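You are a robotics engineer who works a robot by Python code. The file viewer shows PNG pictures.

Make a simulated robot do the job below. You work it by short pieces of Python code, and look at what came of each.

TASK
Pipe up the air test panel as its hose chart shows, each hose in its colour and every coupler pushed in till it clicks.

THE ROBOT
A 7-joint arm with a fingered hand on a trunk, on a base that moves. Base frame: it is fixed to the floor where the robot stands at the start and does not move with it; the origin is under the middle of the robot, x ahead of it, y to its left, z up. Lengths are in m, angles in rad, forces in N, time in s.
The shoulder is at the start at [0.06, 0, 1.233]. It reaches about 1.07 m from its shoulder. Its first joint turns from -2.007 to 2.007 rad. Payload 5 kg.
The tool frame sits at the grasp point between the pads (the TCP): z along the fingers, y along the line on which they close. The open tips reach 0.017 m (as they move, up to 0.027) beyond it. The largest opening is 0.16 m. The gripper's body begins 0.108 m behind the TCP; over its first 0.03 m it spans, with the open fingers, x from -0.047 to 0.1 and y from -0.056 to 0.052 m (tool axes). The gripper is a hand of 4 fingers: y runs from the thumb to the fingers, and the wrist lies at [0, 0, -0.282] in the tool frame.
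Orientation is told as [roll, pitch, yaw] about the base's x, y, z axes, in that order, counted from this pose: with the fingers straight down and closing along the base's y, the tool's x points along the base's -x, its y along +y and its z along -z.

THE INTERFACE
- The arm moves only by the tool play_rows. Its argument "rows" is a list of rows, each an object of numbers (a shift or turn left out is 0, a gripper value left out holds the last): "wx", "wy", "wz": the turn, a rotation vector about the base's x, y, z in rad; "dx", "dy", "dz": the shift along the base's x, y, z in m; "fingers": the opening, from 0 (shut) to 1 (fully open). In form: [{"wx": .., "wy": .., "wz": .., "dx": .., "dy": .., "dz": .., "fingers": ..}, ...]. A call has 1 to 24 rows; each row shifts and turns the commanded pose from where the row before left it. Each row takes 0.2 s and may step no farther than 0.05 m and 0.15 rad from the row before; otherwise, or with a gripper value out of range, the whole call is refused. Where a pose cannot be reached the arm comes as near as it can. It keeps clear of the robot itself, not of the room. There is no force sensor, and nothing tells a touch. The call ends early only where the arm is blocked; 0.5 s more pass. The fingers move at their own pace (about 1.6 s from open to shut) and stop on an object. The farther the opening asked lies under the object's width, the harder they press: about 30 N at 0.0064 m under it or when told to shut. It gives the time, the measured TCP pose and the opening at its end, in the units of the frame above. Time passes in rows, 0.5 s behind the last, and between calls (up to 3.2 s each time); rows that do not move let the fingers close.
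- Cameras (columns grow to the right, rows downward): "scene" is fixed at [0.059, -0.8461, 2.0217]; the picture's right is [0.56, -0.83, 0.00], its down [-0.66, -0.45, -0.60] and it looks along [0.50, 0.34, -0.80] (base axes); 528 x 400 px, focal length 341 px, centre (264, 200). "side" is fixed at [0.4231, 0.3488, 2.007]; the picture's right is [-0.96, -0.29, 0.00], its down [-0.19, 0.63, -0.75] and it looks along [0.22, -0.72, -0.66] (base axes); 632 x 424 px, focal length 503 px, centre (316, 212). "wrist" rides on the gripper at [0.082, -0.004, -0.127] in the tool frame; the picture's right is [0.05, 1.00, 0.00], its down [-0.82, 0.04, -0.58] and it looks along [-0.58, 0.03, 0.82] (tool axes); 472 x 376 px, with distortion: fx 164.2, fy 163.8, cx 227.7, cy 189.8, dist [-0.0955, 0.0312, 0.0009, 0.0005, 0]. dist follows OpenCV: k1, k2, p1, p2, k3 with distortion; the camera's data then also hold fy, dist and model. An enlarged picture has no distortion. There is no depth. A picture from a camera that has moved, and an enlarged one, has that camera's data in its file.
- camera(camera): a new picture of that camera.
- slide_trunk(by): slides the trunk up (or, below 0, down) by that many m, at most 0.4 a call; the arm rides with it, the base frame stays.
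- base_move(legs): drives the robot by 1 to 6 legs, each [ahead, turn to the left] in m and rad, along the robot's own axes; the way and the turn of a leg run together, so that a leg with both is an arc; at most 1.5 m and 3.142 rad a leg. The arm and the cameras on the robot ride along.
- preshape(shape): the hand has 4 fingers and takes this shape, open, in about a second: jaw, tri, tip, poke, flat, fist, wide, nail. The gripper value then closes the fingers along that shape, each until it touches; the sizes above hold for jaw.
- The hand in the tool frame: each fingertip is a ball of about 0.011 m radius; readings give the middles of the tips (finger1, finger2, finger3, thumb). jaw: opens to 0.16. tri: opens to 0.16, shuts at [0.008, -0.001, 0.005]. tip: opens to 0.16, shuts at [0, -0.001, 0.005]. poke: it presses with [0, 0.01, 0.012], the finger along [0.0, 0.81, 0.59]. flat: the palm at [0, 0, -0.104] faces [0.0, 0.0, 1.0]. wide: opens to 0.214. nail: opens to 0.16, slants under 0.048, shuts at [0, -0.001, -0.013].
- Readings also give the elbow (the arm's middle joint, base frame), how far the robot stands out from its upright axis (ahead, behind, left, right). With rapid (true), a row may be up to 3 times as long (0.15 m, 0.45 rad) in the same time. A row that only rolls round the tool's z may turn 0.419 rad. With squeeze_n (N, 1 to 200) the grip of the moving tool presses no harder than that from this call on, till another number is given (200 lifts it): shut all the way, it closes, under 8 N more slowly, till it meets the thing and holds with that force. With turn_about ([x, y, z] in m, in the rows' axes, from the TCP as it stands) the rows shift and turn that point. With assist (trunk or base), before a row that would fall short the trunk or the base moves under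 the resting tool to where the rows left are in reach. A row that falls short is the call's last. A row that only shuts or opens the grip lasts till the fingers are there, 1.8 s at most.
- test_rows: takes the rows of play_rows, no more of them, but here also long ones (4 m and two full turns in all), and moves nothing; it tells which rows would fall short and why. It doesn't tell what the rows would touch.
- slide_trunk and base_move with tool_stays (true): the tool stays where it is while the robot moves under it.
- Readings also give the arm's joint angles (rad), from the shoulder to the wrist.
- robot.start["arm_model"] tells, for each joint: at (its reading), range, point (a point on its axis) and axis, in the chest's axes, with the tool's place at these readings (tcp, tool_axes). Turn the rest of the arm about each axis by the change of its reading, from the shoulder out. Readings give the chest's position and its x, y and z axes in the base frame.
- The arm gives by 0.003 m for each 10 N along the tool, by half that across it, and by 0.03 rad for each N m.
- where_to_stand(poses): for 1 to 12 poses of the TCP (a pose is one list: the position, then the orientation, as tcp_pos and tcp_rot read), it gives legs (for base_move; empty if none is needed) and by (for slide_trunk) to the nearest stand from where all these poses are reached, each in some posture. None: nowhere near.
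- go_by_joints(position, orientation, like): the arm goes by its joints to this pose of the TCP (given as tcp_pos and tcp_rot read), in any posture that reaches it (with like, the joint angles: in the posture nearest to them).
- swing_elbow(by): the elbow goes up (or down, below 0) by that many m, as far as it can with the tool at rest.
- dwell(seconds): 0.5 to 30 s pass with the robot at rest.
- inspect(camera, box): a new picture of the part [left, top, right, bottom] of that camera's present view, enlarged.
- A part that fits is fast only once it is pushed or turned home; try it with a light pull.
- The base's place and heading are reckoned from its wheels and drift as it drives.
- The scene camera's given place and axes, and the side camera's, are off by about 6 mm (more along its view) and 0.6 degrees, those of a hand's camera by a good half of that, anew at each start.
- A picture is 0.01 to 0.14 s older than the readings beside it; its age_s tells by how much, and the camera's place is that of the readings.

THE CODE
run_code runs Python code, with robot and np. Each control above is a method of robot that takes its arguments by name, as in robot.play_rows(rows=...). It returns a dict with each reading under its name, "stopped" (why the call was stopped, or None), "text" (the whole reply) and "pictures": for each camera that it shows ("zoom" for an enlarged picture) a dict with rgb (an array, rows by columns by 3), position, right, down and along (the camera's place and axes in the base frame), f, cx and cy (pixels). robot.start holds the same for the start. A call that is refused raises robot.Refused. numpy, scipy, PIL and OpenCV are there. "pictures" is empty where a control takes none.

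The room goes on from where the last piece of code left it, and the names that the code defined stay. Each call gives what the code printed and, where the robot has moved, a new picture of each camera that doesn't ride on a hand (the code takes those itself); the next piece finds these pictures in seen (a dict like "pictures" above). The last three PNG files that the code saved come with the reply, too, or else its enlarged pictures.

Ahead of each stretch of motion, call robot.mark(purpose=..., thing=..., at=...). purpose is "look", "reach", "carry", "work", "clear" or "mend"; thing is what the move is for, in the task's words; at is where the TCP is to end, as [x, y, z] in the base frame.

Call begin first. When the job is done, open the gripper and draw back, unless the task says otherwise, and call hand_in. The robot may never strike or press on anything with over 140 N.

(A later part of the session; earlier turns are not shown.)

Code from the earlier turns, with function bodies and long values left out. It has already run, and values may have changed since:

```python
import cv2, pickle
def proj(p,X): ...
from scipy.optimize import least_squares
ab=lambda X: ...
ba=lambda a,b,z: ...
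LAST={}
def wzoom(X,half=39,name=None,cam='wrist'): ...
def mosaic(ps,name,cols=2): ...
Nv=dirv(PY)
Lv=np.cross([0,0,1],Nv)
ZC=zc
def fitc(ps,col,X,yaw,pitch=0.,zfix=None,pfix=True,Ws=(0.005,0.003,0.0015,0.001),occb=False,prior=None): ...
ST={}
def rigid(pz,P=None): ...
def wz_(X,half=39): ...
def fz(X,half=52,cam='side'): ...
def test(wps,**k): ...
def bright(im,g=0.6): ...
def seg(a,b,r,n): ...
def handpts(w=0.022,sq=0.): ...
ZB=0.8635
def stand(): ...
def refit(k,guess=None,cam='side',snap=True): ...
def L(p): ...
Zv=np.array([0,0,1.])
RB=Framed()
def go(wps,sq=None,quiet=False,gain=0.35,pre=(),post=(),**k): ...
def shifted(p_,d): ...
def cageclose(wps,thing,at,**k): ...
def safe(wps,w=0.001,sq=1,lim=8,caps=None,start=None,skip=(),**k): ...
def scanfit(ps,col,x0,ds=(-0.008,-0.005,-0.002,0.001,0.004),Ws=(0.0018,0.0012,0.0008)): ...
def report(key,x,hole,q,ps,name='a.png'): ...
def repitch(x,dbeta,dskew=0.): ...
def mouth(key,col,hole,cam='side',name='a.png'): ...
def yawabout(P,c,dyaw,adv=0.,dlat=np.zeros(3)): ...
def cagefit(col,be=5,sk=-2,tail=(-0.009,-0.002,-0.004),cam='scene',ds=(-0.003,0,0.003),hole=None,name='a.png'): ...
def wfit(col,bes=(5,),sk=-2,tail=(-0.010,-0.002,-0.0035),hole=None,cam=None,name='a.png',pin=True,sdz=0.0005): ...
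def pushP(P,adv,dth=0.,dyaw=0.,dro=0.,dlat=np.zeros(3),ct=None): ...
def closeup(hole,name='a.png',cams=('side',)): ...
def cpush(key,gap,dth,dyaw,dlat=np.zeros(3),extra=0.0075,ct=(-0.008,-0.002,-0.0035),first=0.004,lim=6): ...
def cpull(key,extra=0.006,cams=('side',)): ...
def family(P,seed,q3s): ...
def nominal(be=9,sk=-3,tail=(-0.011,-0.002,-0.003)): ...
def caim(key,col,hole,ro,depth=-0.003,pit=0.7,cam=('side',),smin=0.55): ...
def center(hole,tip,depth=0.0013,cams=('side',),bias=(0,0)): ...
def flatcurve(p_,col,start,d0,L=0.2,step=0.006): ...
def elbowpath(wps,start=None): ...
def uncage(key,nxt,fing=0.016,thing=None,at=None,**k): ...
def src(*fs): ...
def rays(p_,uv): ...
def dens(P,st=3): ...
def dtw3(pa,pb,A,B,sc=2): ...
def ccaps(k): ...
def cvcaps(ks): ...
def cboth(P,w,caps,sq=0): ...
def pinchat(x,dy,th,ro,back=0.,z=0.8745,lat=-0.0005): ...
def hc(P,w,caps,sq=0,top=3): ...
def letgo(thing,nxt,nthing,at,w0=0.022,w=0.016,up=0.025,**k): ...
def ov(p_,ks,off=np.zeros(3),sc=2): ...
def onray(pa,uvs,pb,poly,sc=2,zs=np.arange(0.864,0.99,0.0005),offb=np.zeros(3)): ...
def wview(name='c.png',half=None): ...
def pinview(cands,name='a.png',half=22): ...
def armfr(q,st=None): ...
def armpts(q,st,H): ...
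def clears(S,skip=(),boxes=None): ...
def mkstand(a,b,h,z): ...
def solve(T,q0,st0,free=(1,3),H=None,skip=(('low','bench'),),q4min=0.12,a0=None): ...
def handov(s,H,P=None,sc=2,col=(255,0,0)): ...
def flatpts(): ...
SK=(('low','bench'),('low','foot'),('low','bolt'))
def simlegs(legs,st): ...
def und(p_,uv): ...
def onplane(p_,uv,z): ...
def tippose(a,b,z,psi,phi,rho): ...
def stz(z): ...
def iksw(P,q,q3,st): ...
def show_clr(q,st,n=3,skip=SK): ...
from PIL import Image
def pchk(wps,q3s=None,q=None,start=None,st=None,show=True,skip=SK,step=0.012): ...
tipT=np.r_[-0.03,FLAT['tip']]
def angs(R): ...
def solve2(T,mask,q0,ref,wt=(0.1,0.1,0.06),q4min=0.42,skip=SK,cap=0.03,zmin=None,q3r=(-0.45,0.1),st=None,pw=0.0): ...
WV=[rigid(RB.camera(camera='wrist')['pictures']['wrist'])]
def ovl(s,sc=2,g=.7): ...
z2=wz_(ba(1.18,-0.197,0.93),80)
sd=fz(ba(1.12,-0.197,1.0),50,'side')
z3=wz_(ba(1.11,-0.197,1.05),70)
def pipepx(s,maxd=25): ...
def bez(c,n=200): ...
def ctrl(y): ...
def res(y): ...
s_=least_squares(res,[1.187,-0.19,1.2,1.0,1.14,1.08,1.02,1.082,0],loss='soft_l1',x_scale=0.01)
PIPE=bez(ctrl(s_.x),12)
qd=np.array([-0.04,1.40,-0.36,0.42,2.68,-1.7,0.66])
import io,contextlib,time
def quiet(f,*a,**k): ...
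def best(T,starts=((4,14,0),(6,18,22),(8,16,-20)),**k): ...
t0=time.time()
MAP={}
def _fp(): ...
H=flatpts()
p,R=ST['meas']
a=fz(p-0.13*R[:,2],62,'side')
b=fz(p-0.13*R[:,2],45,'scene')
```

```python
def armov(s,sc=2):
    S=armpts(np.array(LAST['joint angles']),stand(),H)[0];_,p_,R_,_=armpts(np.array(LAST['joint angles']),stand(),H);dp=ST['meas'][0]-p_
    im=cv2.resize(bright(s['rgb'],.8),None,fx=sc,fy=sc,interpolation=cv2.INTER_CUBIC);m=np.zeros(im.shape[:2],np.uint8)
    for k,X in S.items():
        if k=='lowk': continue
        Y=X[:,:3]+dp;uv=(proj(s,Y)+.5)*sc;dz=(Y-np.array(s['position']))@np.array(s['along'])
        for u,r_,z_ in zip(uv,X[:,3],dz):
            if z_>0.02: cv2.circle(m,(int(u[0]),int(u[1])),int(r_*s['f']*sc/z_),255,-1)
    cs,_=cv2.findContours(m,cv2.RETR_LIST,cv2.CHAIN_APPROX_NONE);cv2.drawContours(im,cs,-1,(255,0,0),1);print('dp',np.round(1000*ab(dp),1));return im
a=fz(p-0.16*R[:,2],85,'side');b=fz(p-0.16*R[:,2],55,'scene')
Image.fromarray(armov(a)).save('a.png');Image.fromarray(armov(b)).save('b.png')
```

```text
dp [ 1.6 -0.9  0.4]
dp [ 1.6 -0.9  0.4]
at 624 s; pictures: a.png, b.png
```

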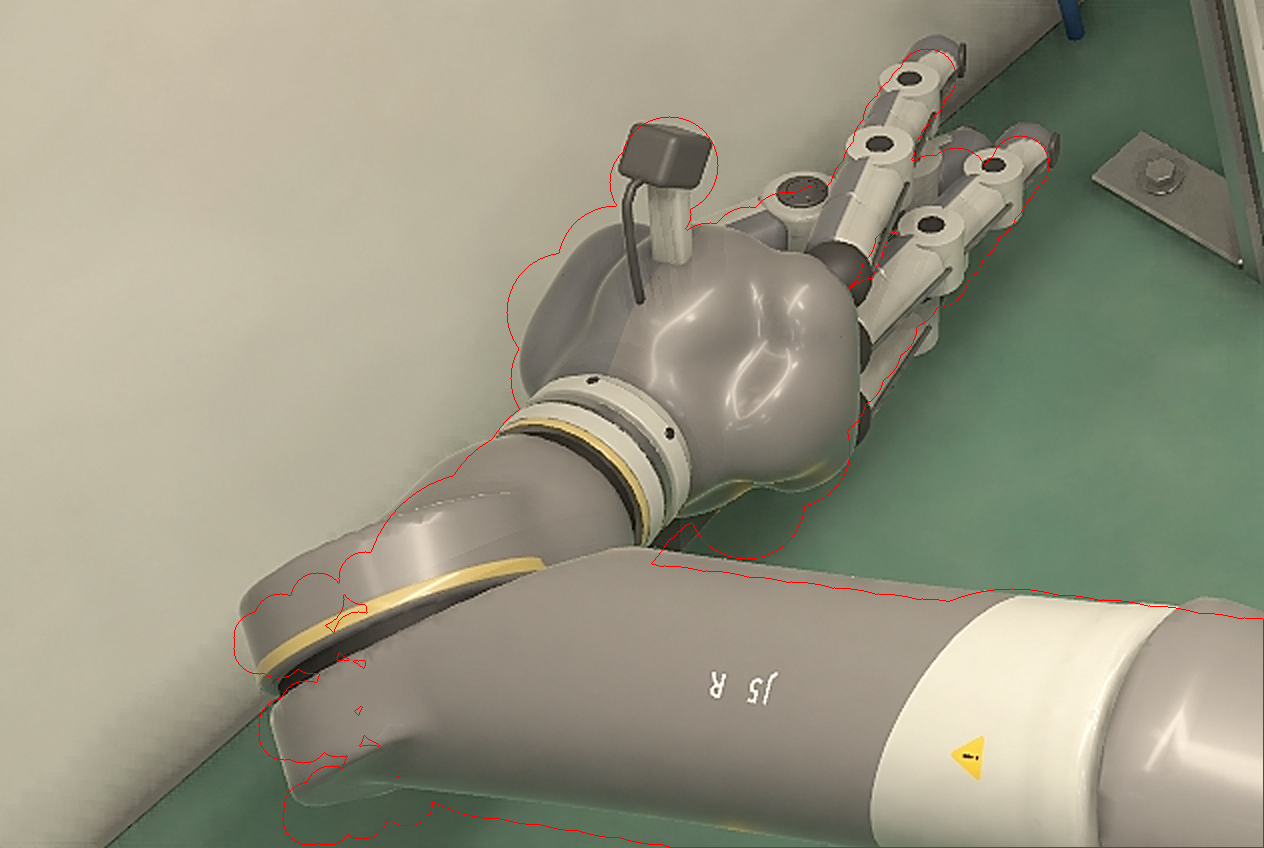

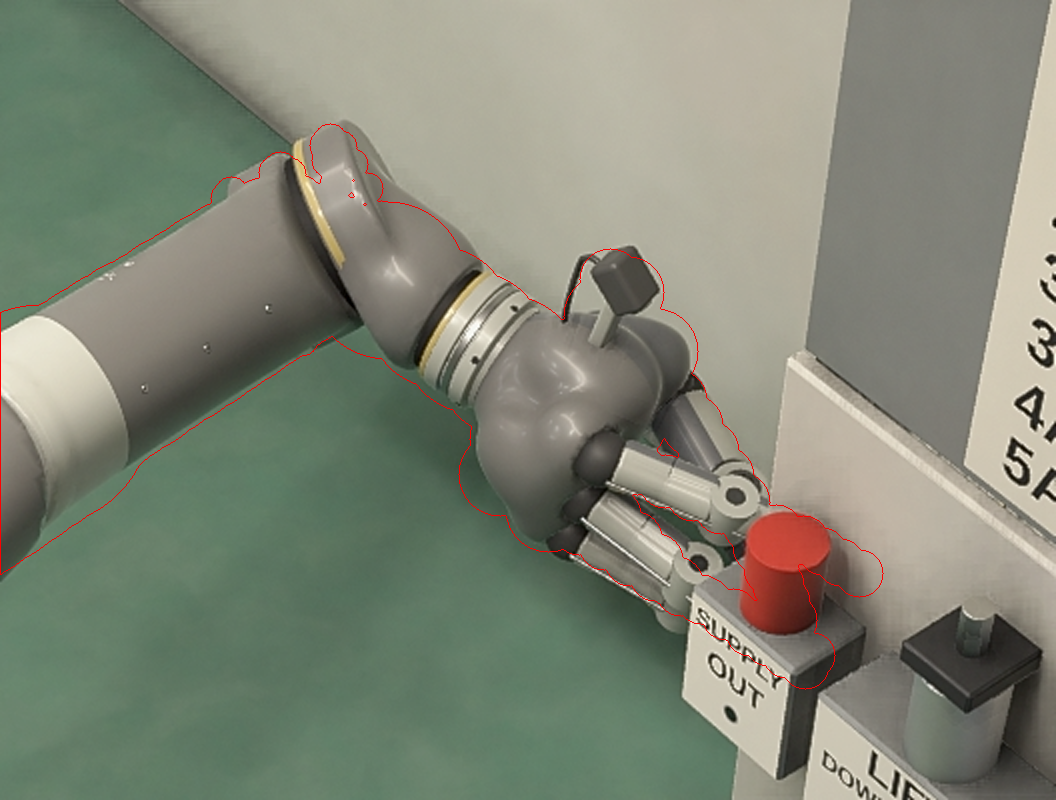

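```python
SK=(('low','bench'),('low','foot'),('low','bolt'),('lowk','bench'))
q=np.array(LAST['joint angles']);PIN=[]
for T,ang in (((1.132,-0.17,0.908),(14,13,6)),((1.132,-0.23,0.905),(11,11,6)),((1.134,-0.27,0.903),(10,10,6)),((1.136,-0.30,0.899),(9,9,8)),((1.136,-0.32,0.896),(9,9,10)),((1.13,-0.34,0.894),(8,10,12)),((1.11,-0.36,0.894),(4,12,12)),((1.09,-0.372,0.894),(0,12,10)),((1.073,-0.38,0.892),(-2,12,8))):
    q,t=solve2(T,(1,1,1),q,np.array(ang,float),wt=(0.15,0.15,0.12),q4min=0.35,skip=(('lowk','bench'),('low','bench')),q3r=(-0.36,-0.15),cap=0.022);PIN.append(t)
```

```text
clr 22.0 tip [ 1.132 -0.17   0.908] ang [13.8 13.   6. ] q [-0.27  1.35 -0.24  0.47  2.57 -1.76  0.87] [(24, 'low', 'bolt'), (29, 'mid', 'post'), (29, 'low', 'foot'), (30, 'lowk', 'bolt')]
clr 22.0 tip [ 1.132 -0.23   0.905] ang [11. 11.  6.] q [-0.2   1.39 -0.26  0.42  2.54 -1.75  0.85] [(24, 'mid', 'post'), (26, 'low', 'bolt'), (28, 'palm', 'post'), (28, 'thumb', 'wall')]
clr 20.9 tip [ 1.134 -0.27   0.903] ang [10.3 10.5  1.2] q [-0.14  1.43 -0.25  0.35  2.51 -1.72  0.73] [(21, 'palm', 'post'), (21, 'thumb', 'pipe'), (21, 'block', 'bolt'), (22, 'thumb', 'wall')]
clr 13.4 tip [ 1.136 -0.3    0.899] ang [10.   7.6  6.3] q [-0.12  1.43 -0.28  0.4   2.46 -1.67  0.84] [(13, 'palm', 'post'), (13, 'block', 'foot'), (13, 'thumb', 'pipe'), (15, 'block', 'bolt')]
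clr 10.1 tip [ 1.136 -0.32   0.896] ang [ 9.6  5.8 10.3] q [-0.1   1.44 -0.32  0.43  2.44 -1.64  0.93] [(10, 'palm', 'post'), (10, 'block', 'foot'), (10, 'thumb', 'pipe'), (10, 'cam', 'pipe')]
clr 8.9 tip [ 1.13  -0.34   0.894] ang [ 7.5  5.6 12.1] q [-0.07  1.48 -0.32  0.35  2.46 -1.68  0.95] [(9, 'palm', 'post'), (9, 'cam', 'pipe'), (9, 'block', 'bench'), (9, 'block', 'foot')]
clr 14.2 tip [ 1.11  -0.36   0.894] ang [ 3.6  9.  11.5] q [-0.04  1.44 -0.28  0.38  2.51 -1.72  0.94] [(14, 'palm', 'post'), (14, 'cam', 'pipe'), (14, 'palm', 'pipe'), (16, 'block', 'bench')]
clr 16.7 tip [ 1.09  -0.372  0.894] ang [ 0.  12.6  5.5] q [-0.02  1.44 -0.36  0.35  2.68 -1.75  0.81] [(17, 'flange', 'post'), (17, 'fore', 'plate'), (18, 'palm', 'post'), (18, 'palm', 'pipe')]
clr 12.2 tip [ 1.073 -0.38   0.892] ang [-2.5 10.3 -1.3] q [-0.02  1.45 -0.36  0.35  2.67 -1.81  0.75] [(12, 'flange', 'post'), (12, 'fore', 'plate'), (12, 'mid', 'plate'), (12, 'block', 'bench')]
at 624 s; pictures: none, as the robot has not moved
```

```python
W=[tippose(*t) for t in PIN[:2]]
pchk(W,show=False,skip=());test(W)
go(W,vmax=0.022)
print(stand(),show_clr(np.array(LAST['joint angles']),stand()))
w=wview('c.png');WV.append(rigid(w))
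z4=wz_(ba(1.07,-0.39,ZC),39);Image.fromarray(ovl(z4,2,.55)).save('b.png')
p,R=ST['meas'];a=fz(p-0.10*R[:,2],75,'side');Image.fromarray(armov(a)).save('a.png')
```

```text
min [ 1.132 -0.194  0.907] [(23, 'mid', 'post'), (24, 'low', 'bolt')]
6 rows: every row is in reach
rows 9 t 626.7 at [ 1.1383 -0.2185  0.9381] dev mm [ 0.1 -0.7 -1.5] [0.005 0.001 0.001] w 0.0 q [-0.176, 1.375, -0.15, 0.433, 2.45, -1.775, 0.873]
(0.2227164855339982, -0.15051331863588874, np.float64(-0.27553662028536663), 1.0067) [(24, 'mid', 'post'), (27, 'lowk', 'bolt'), (28, 'palm', 'post')]
dp [ 0.7 -1.4  0.4]
at 627 s; pictures: scene, side, c.png, b.png, a.png
```

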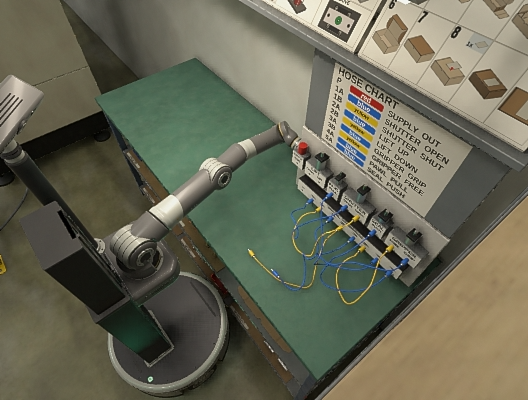

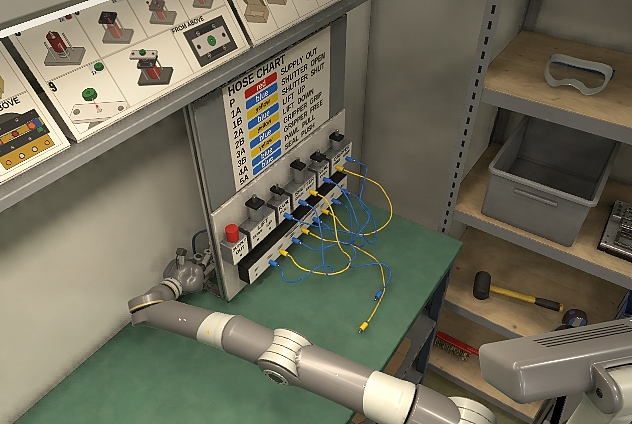

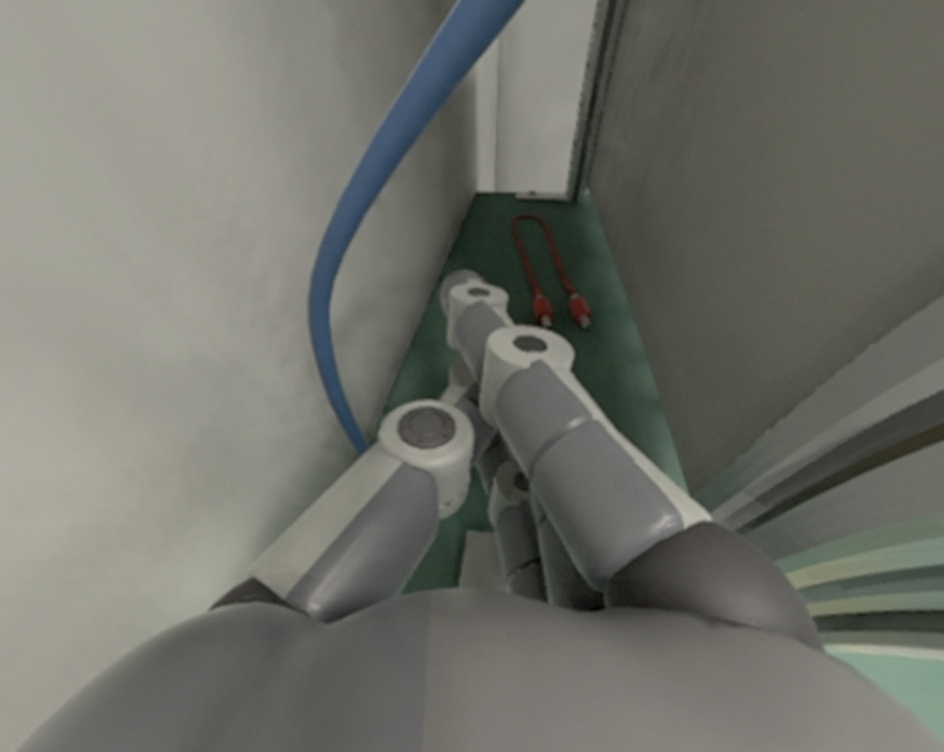

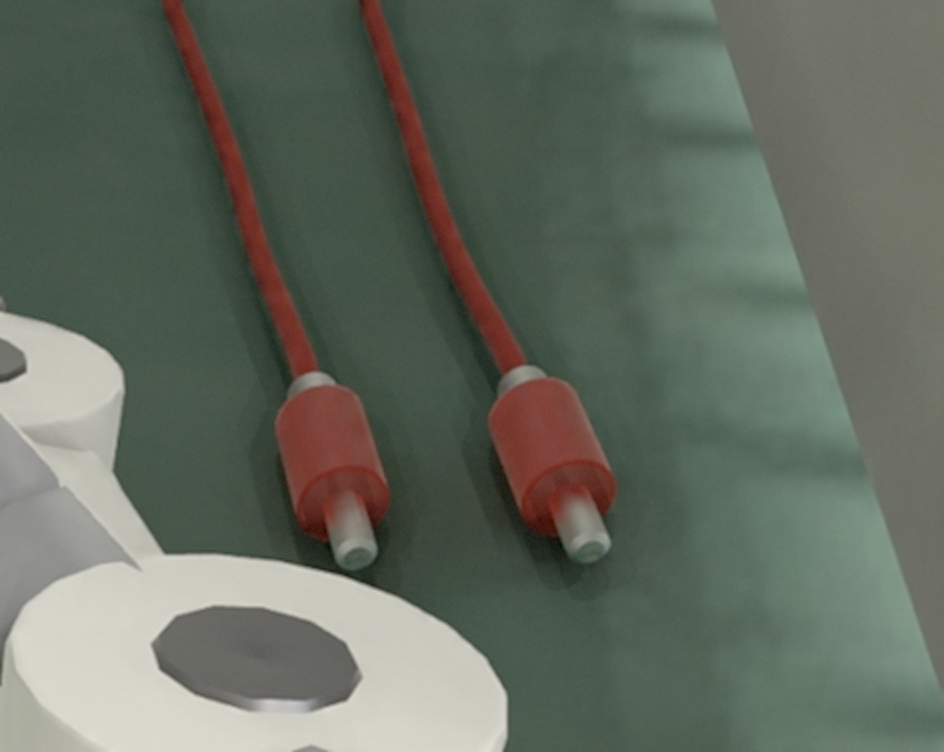

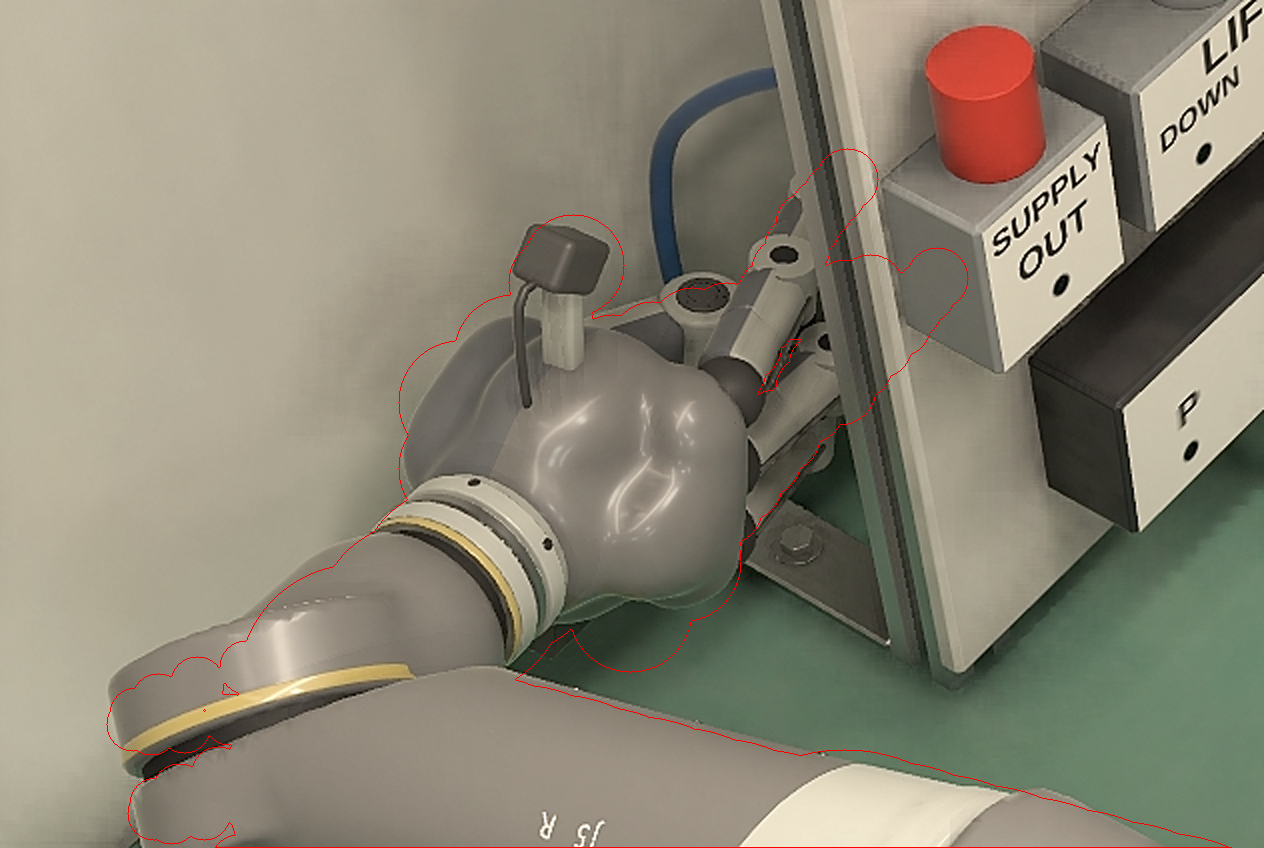

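```python
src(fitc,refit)
for nm,uv in(('R2 front',(344,507)),('R2 tip',(357,556)),('R2 rear',(319,416)),('R1 front',(570,498)),('R1 tip',(590,548)),('R1 rear',(531,408))):
    print(nm,np.round(ab(onplane(z4,[np.array(uv)/2-0.25],ZC)[0]),4))
z5=wz_(ba(1.12,-0.2,1.055),90);z6=wz_(ba(1.18,-0.2,0.97),90)
PIPE0=PIPE.copy();obs=[pipepx(s) for s in(sd,z2,z3,z5,z6)];print([len(o[1]) for o in obs])
def res(y):
    X=bez(ctrl(y),400);o_=[]
    for (o,d,r,uv),wt in zip(obs,(0.5,0.8,0.8,1.5,1.5)):
        k=slice(None,None,max(1,len(d)//60));o_.append(wt*np.linalg.norm(np.cross(d[k][:,None],(X-o)[None]),axis=2).min(1))
    return np.r_[np.concatenate(o_)*1000,(y[6]-1.02)*1000,y[8]*200]
s2_=least_squares(res,s_.x,loss='soft_l1',x_scale=0.01);print(np.round(s2_.x,4),np.sqrt(np.mean(res(s2_.x)**2)))
print(np.round([ab(c) for c in bez(ctrl(s2_.x),14)],4))
mosaic([ovl(z5),ovl(z6)],'a.png')
```

```text
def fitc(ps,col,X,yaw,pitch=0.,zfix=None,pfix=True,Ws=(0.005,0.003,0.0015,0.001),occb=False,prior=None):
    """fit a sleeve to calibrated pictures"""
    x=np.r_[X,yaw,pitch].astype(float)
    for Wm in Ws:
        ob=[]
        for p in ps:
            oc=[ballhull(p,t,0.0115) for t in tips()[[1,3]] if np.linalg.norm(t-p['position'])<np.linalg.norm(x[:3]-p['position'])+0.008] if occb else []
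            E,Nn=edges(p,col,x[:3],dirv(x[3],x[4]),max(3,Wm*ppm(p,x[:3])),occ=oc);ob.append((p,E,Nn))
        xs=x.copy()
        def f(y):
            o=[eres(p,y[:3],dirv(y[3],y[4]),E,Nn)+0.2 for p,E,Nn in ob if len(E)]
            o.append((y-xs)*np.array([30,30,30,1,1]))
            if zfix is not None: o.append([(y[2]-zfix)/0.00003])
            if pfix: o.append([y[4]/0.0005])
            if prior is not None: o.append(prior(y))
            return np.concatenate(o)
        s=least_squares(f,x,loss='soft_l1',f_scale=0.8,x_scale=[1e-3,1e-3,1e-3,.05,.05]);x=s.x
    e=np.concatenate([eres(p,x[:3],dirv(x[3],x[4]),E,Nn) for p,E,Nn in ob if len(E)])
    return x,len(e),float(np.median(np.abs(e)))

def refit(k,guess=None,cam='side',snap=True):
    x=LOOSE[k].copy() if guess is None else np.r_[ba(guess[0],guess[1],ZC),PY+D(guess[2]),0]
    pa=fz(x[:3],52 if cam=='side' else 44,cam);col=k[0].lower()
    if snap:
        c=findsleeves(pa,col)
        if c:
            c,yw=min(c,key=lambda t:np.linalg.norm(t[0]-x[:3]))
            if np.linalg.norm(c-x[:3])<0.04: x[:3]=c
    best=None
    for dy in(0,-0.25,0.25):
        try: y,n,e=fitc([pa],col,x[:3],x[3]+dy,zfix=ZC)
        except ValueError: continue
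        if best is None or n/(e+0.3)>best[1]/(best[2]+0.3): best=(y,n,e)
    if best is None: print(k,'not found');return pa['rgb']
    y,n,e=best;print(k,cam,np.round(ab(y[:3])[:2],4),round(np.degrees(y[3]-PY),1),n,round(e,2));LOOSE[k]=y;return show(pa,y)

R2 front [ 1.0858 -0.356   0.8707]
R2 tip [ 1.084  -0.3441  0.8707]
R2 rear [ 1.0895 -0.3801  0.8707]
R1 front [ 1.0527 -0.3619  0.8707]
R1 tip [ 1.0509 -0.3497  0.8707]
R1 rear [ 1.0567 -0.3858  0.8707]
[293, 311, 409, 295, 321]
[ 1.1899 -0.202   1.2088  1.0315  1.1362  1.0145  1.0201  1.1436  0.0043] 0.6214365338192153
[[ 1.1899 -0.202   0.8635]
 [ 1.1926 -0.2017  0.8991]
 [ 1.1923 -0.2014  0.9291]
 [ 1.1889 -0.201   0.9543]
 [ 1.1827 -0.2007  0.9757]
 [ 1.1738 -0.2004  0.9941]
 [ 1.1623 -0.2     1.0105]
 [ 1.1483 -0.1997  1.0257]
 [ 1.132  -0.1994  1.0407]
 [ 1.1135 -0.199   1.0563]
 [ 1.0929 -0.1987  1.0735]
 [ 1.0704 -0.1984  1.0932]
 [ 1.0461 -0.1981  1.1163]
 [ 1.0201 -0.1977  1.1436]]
at 627 s; pictures: a.png
```

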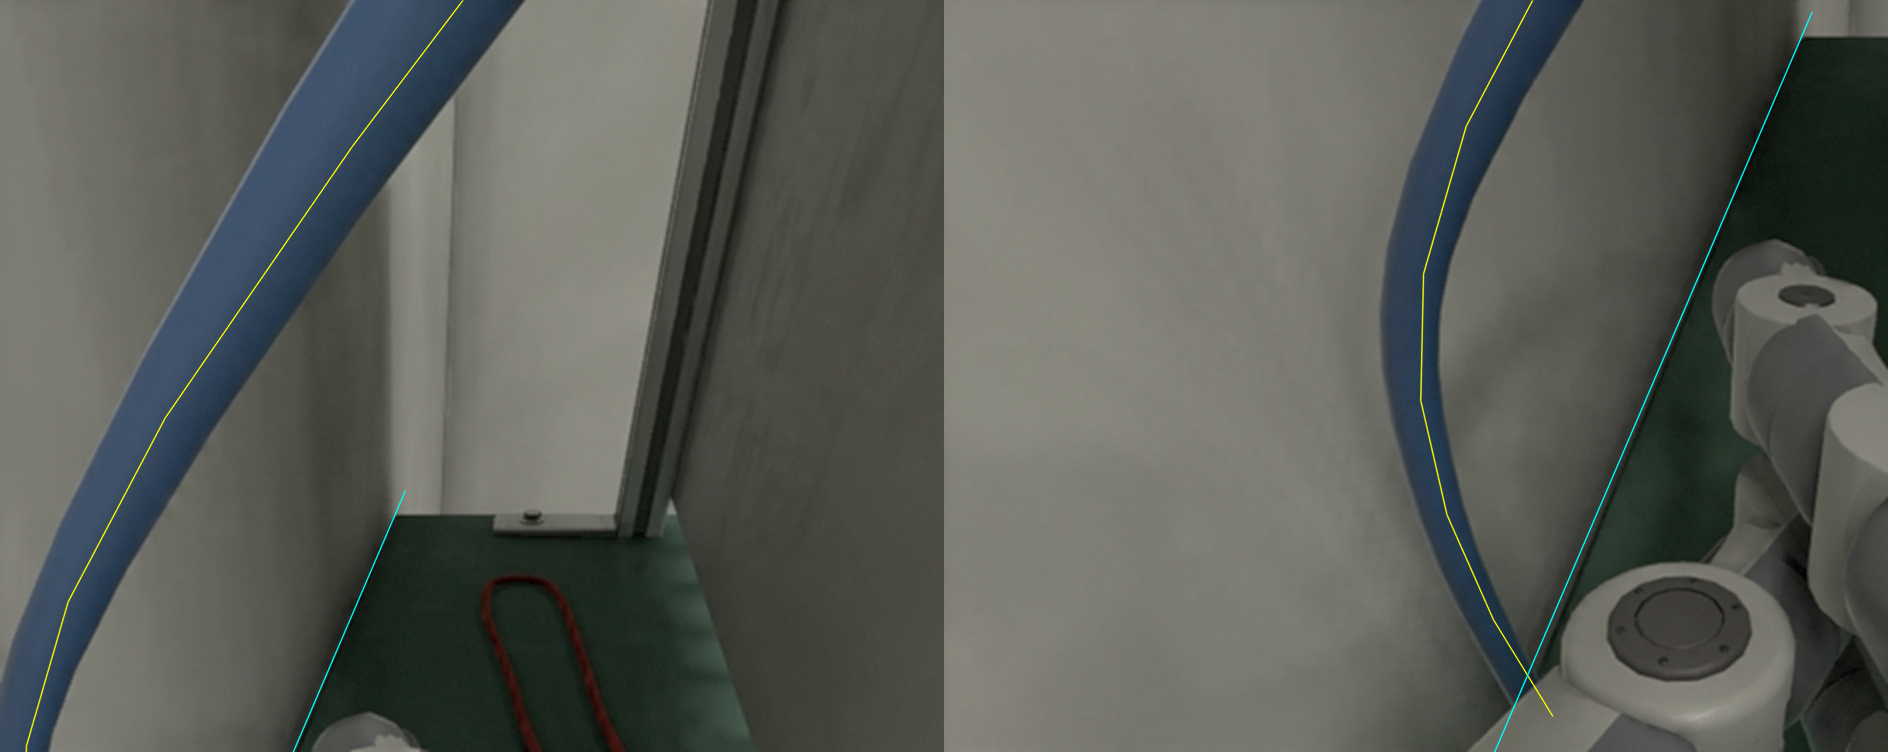

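```python
PIPE=bez(ctrl(s2_.x),18)
q=np.array([-0.02,1.45,-0.3,0.35,2.62,-1.81,0.75]);PA=[]
for T,ang in (((1.074,-0.384,0.892),(-2,10,0)),((1.0725,-0.386,0.877),(-2,12,4)),((1.09,-0.371,0.877),(0,15,8)),((1.11,-0.351,0.877),(4,16,14)),((1.13,-0.33,0.877),(8,14,14)),((1.14,-0.31,0.877),(10,14,14))):
    q,t=solve2(T,(1,1,1),q,np.array(ang,float),wt=(0.15,0.15,0.1),q4min=0.33,q3r=(-0.30,-0.1),cap=0.022);PA.append(t)
W=[tippose(*t) for t in PIN[2:-1]+PA]
pchk(W,step=0.006)
```

```text
clr 10.4 tip [ 1.074 -0.384  0.892] ang [-2.  9.  1.] q [-0.01  1.42 -0.3   0.42  2.58 -1.79  0.81] [(10, 'flange', 'post'), (10, 'block', 'bench'), (10, 'fore', 'plate'), (12, 'mid', 'plate')]
clr 5.2 tip [ 1.072 -0.386  0.877] ang [-2.7 11.7 10.7] q [-0.02  1.39 -0.3   0.49  2.6  -1.76  1.  ] [(5, 'flange', 'post'), (5, 'fore', 'plate'), (5, 'block', 'bench'), (6, 'mid', 'plate')]
clr 12.8 tip [ 1.09  -0.371  0.877] ang [ 0.7 15.7  6.5] q [-0.02  1.38 -0.3   0.45  2.64 -1.7   0.84] [(13, 'flange', 'post'), (13, 'lowk', 'bench'), (13, 'fore', 'plate'), (13, 'block', 'bench')]
clr 13.8 tip [ 1.11  -0.351  0.877] ang [ 4.5 21.  17.6] q [-0.04  1.31 -0.29  0.53  2.66 -1.6   0.95] [(14, 'flange', 'post'), (14, 'palm', 'post'), (14, 'palm', 'pipe'), (14, 'lowk', 'bench')]
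clr 10.0 tip [ 1.13  -0.33   0.877] ang [ 7.  15.5 15.4] q [-0.04  1.43 -0.19  0.33  2.52 -1.68  0.93] [(10, 'cam', 'pipe'), (10, 'palm', 'pipe'), (10, 'palm', 'post'), (12, 'lowk', 'bench')]
clr 9.5 tip [ 1.14  -0.31   0.877] ang [10.3 13.5 15.5] q [-0.09  1.38 -0.26  0.47  2.49 -1.6   0.96] [(10, 'palm', 'post'), (10, 'palm', 'bolt'), (10, 'cam', 'pipe'), (10, 'thumb', 'pipe')]
[ 1.132 -0.236  0.904] [-0.17  1.38 -0.15  0.42  2.45 -1.77  0.85] e0.0000 m0.38 [(24, 'palm', 'post'), (26, 'mid', 'post')]
[ 1.134 -0.26   0.903] [-0.13  1.4  -0.15  0.38  2.43 -1.75  0.77] e0.0000 m0.34 [(20, 'palm', 'post'), (23, 'thumb', 'wall')]
[ 1.135 -0.284  0.901] [-0.11  1.41 -0.17  0.39  2.4  -1.72  0.8 ] e0.0000 m0.36 [(16, 'block', 'bolt'), (16, 'palm', 'post')]
[ 1.136 -0.308  0.898] [-0.09  1.42 -0.21  0.42  2.37 -1.68  0.89] e0.0000 m0.39 [(11, 'cam', 'pipe'), (12, 'block', 'foot')]
[ 1.133 -0.331  0.895] [-0.07  1.44 -0.23  0.4   2.37 -1.68  0.96] e0.0000 m0.37 [(7, 'cam', 'pipe'), (9, 'palm', 'post')]
[ 1.12  -0.35   0.894] [-0.04  1.44 -0.21  0.38  2.41 -1.72  0.96] e0.0000 m0.35 [(9, 'palm', 'post'), (11, 'cam', 'pipe')]
[ 1.102 -0.365  0.894] [-0.01  1.42 -0.18  0.38  2.46 -1.76  0.91] e0.0000 m0.35 [(15, 'palm', 'pipe'), (15, 'palm', 'post')]
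[ 1.08  -0.38   0.893] [ 0.01  1.41 -0.16  0.4   2.47 -1.81  0.84] e0.0000 m0.36 [(10, 'fore', 'plate'), (13, 'flange', 'post')]
[ 1.073 -0.386  0.877] [ 0.01  1.38 -0.18  0.49  2.5  -1.8   1.02] e0.0000 m0.36 [(3, 'fore', 'plate'), (5, 'block', 'bench')]
[ 1.09  -0.371  0.877] [ 0.01  1.37 -0.13  0.45  2.49 -1.74  0.87] e0.0000 m0.37 [(10, 'fore', 'plate'), (13, 'lowk', 'bench')]
[ 1.111 -0.349  0.877] [ 0.    1.31 -0.12  0.52  2.51 -1.65  0.99] e0.0000 m0.35 [(13, 'palm', 'pipe'), (14, 'lowk', 'bench')]
[ 1.126 -0.334  0.877] [-0.02  1.4  -0.14  0.39  2.48 -1.68  0.95] e0.0000 m0.35 [(8, 'palm', 'pipe'), (10, 'palm', 'post')]
[ 1.137 -0.315  0.877] [-0.06  1.39 -0.16  0.44  2.43 -1.64  0.97] e0.0000 m0.41 [(9, 'palm', 'pipe'), (9, 'cam', 'pipe')]
[ 1.14  -0.31   0.877] [-0.07  1.38 -0.17  0.47  2.42 -1.62  0.98] e0.0000 m0.43 [(10, 'palm', 'post'), (10, 'palm', 'bolt')]
min [ 1.073 -0.386  0.877] [(3, 'fore', 'plate'), (5, 'block', 'bench')]
at 627 s; pictures: none, as the robot has not moved
```

```python
W=[tippose(*t) for t in PIN[2:8]]
test(W)
go(W,vmax=0.014,wmax=0.06)
def tipnow(): p,R=ST['meas'];return np.round(np.r_[[(p+R@tipT)@Nv,(p+R@tipT)@Lv,(p+R@tipT)[2]],angs(R)],4)
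print(stand(),tipnow(),show_clr(np.array(LAST['joint angles']),stand(),5))
w=wview('c.png')
a=fz(ba(1.04,-0.13,0.97),55,'side');b=fz(ba(1.04,-0.13,0.97),40,'scene');Image.fromarray(armov(a)).save('a.png');Image.fromarray(armov(b)).save('b.png')
```

```text
6 rows: every row is in reach
rows 14 t 629.9 at [ 1.0984 -0.3622  0.928 ] dev mm [-0.9  1.1  0.4] [ 0.006 -0.005 -0.001] w 0.0 q [0.009, 1.381, -0.124, 0.422, 2.468, -1.791, 0.874]
(0.2227164855339982, -0.15051331863588874, np.float64(-0.27553662028536663), 1.0067) [ 1.0892 -0.3706  0.8943 -0.0384 13.0277  5.7035] [(14, 'palm', 'post'), (14, 'flange', 'post'), (16, 'fore', 'plate'), (19, 'palm', 'pipe'), (21, 'mid', 'plate')]
dp [ 1.3 -2.2  1.6]
dp [ 1.3 -2.2  1.6]
at 630 s; pictures: scene, side, c.png, a.png, b.png
```

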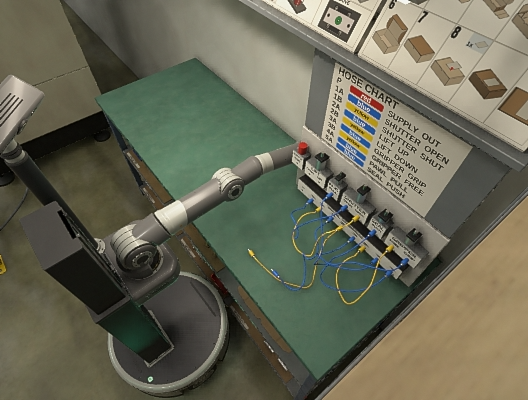

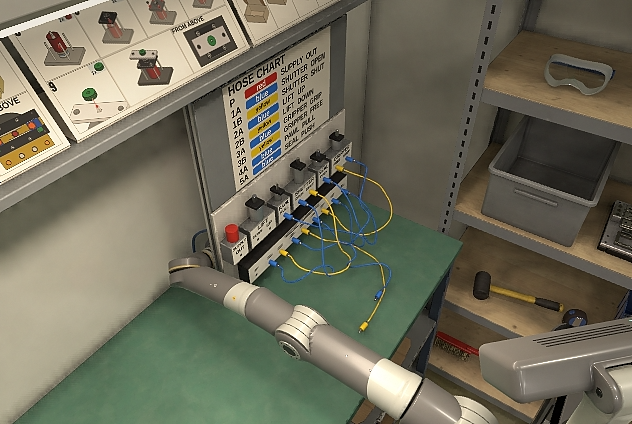

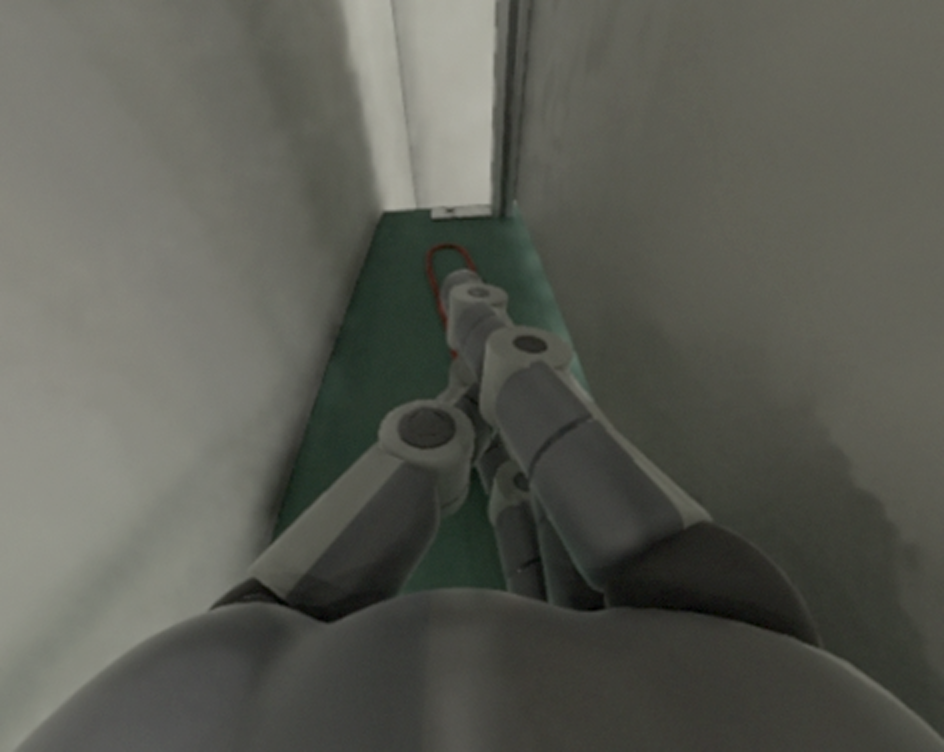

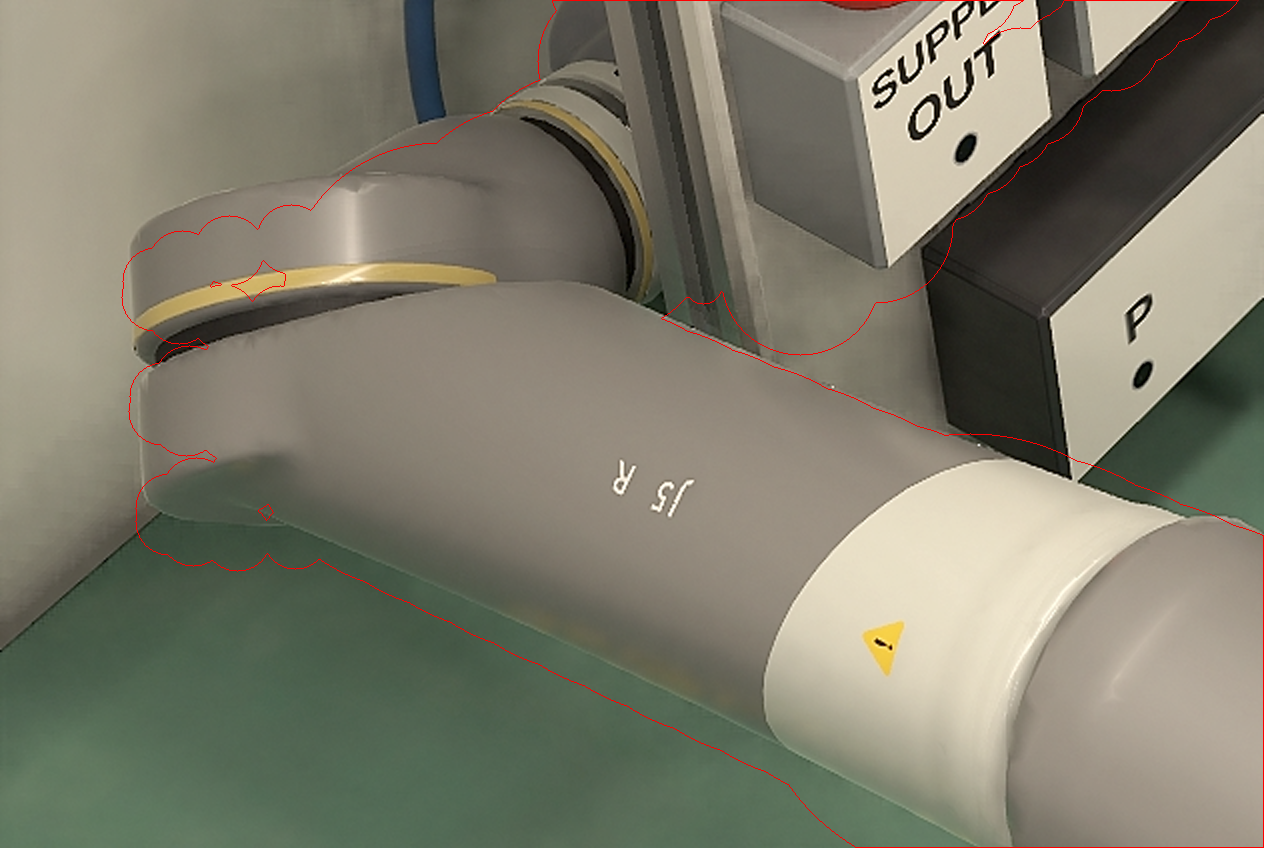

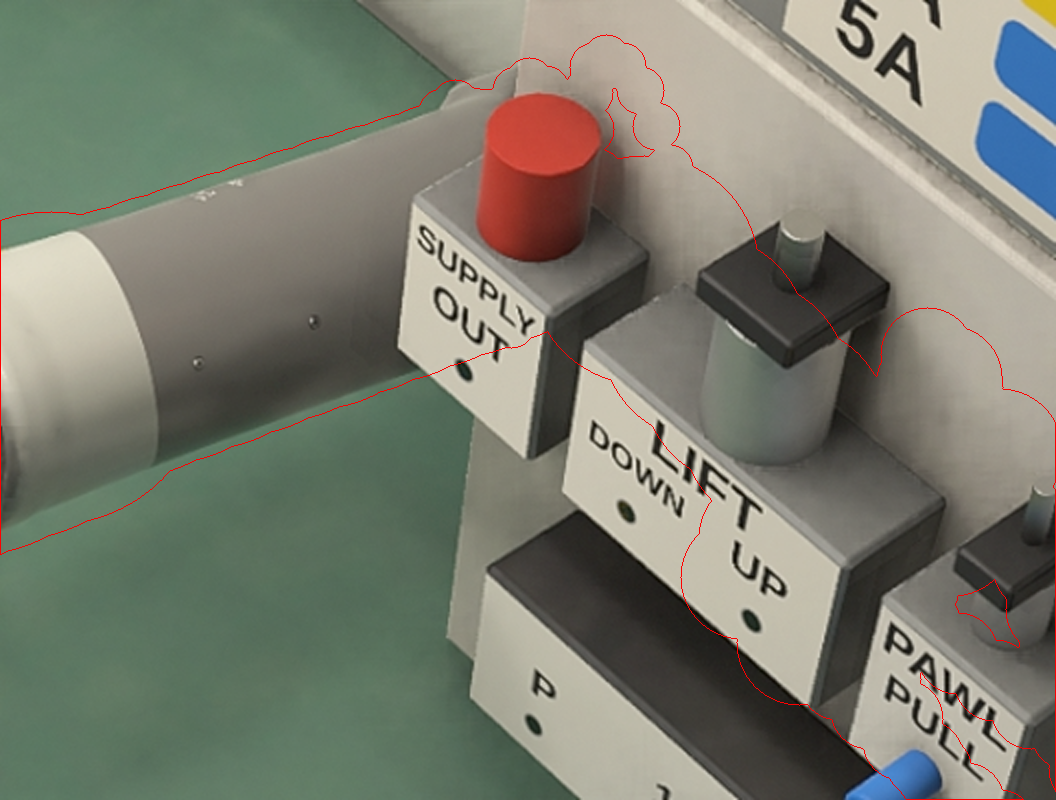

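```python
RB.mark(purpose='work',thing='red hose: draw it out from behind the panel',at=[float(v) for v in tippose(1.14,-0.31,0.877,10,14,15)[0]])
W=[tippose(1.076,-0.384,0.892,-1.8,9.5,3)+(0.008,),tippose(1.0735,-0.386,0.885,-2.2,10.5,7)+(0.006,),tippose(1.0745,-0.383,0.8775,-2.2,12.3,9)+(0.005,),tippose(1.092,-0.369,0.877,1,16,8)+(0.006,)]
pchk(W,step=0.004);test(W)
```

```text
[ 1.087 -0.374  0.894] [ 0.02  1.41 -0.13  0.38  2.46 -1.81  0.86] e0.0000 m0.35 [(12, 'fore', 'plate'), (15, 'flange', 'post')]
[ 1.083 -0.377  0.893] [ 0.02  1.4  -0.13  0.4   2.46 -1.81  0.86] e0.0000 m0.36 [(11, 'fore', 'plate'), (14, 'flange', 'post')]
[ 1.08  -0.38   0.893] [ 0.02  1.4  -0.14  0.41  2.45 -1.81  0.87] e0.0000 m0.38 [(9, 'fore', 'plate'), (12, 'flange', 'post')]
[ 1.077 -0.383  0.892] [ 0.02  1.4  -0.15  0.43  2.45 -1.82  0.87] e0.0000 m0.39 [(8, 'fore', 'plate'), (11, 'flange', 'post')]
[ 1.075 -0.385  0.89 ] [ 0.02  1.39 -0.15  0.45  2.45 -1.82  0.9 ] e0.0000 m0.41 [(7, 'fore', 'plate'), (9, 'flange', 'post')]
[ 1.074 -0.386  0.887] [ 0.02  1.38 -0.15  0.47  2.46 -1.81  0.94] e0.0000 m0.40 [(5, 'fore', 'plate'), (7, 'flange', 'post')]
[ 1.074 -0.385  0.883] [ 0.02  1.38 -0.15  0.48  2.46 -1.8   0.97] e0.0000 m0.40 [(5, 'fore', 'plate'), (6, 'flange', 'post')]
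[ 1.074 -0.384  0.879] [ 0.02  1.37 -0.15  0.49  2.47 -1.8   0.98] e0.0000 m0.39 [(5, 'fore', 'plate'), (6, 'flange', 'post')]
[ 1.076 -0.381  0.877] [ 0.02  1.37 -0.14  0.48  2.48 -1.79  0.98] e0.0000 m0.39 [(5, 'fore', 'plate'), (7, 'flange', 'post')]
[ 1.08  -0.379  0.877] [ 0.02  1.37 -0.13  0.48  2.48 -1.78  0.96] e0.0000 m0.39 [(7, 'fore', 'plate'), (8, 'flange', 'post')]
[ 1.083 -0.376  0.877] [ 0.02  1.37 -0.13  0.48  2.47 -1.77  0.95] e0.0000 m0.39 [(8, 'fore', 'plate'), (9, 'flange', 'post')]
[ 1.086 -0.374  0.877] [ 0.02  1.37 -0.12  0.47  2.47 -1.76  0.93] e0.0000 m0.39 [(9, 'fore', 'plate'), (11, 'flange', 'post')]
[ 1.089 -0.371  0.877] [ 0.02  1.36 -0.12  0.47  2.47 -1.75  0.92] e0.0000 m0.39 [(10, 'fore', 'plate'), (12, 'flange', 'post')]
[ 1.092 -0.369  0.877] [ 0.02  1.36 -0.11  0.46  2.47 -1.74  0.9 ] e0.0000 m0.39 [(11, 'fore', 'plate'), (13, 'lowk', 'bench')]
[ 1.092 -0.369  0.877] [ 0.02  1.36 -0.11  0.46  2.47 -1.74  0.9 ] e0.0000 m0.39 [(11, 'fore', 'plate'), (13, 'lowk', 'bench')]
min [ 1.074 -0.385  0.883] [(5, 'fore', 'plate'), (6, 'flange', 'post')]
10 rows: every row is in reach
at 630 s; pictures: scene, side
```

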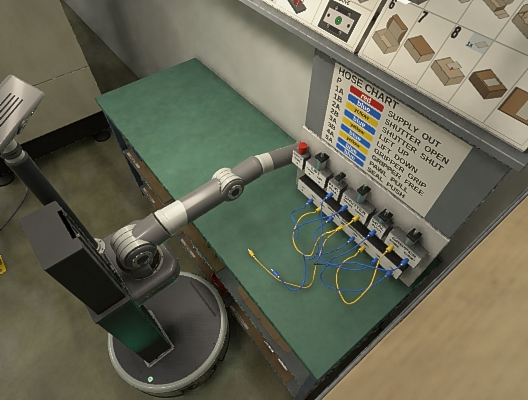

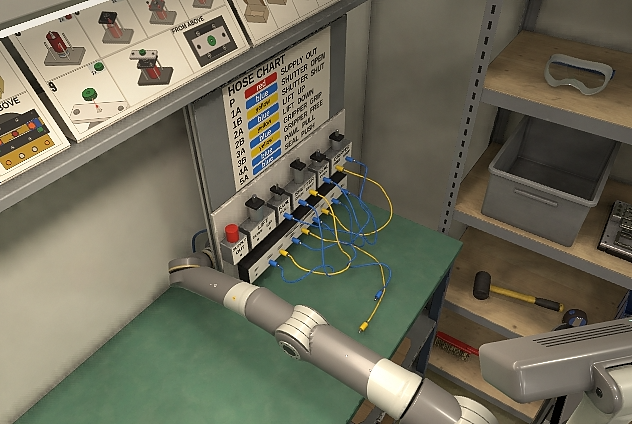

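```python
def redmap(s,zs=ZB+0.003):
    im=s['rgb'].astype(float);m=(im[...,0]-im[...,1]>14)&(im[...,0]-im[...,2]>14)&(im[...,0]>1.3*im[...,1]);v,u=np.nonzero(m)
    X=onplane(s,np.c_[u,v],zs);return np.c_[X@Nv,X@Lv]
def rlook(name='a.png'):
    p,R=ST['meas'];t=p+R@tipT;z=rigid(wzoom(t+0.025*R[:,2]-0.01*Zv,45),ST['meas']);z2_=rigid(wzoom(ba(1.11,min(t@Lv-0.15,-0.45),ZB),45),ST['meas'])
    im=cv2.resize(bright(z['rgb'],.55),None,fx=2,fy=2,interpolation=cv2.INTER_CUBIC);u=(proj(z,t[None])[0]+.5)*2;cv2.circle(im,(int(u[0]),int(u[1])),int(2*0.011*z['f']/np.linalg.norm(t-z['position'])),(255,255,0),1)
    mosaic([im,cv2.resize(bright(z2_['rgb'],.55),None,fx=2,fy=2,interpolation=cv2.INTER_CUBIC)],name)
    P=np.r_[redmap(z),redmap(z2_)];print('loop end b',round(np.percentile(P[:,1],0.5),4) if len(P) else None);return z,z2_
rlook('b.png')
go(W[:3],wmax=0.04)
print(stand()[3],tipnow(),show_clr(np.array(LAST['joint angles']),stand(),4),LAST['fingertips'][2])
z,z2_=rlook()
```

```text
loop end b -0.6143
rows 7 t 631.7 at [ 1.0813 -0.3734  0.9119] dev mm [-0.9  1.   0.3] [-0.004 -0.001 -0.003] w 0.0 q [0.014, 1.365, -0.143, 0.506, 2.473, -1.798, 1.007]
1.0067 [ 1.0737 -0.3821  0.8779 -2.343  12.101   9.1046] [(6, 'flange', 'post'), (6, 'block', 'bench'), (7, 'fore', 'plate'), (7, 'mid', 'plate')] [-0.0302, 0.0116, 0.0166]
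loop end b -0.6115
at 632 s; pictures: scene, side, b.png, a.png
```

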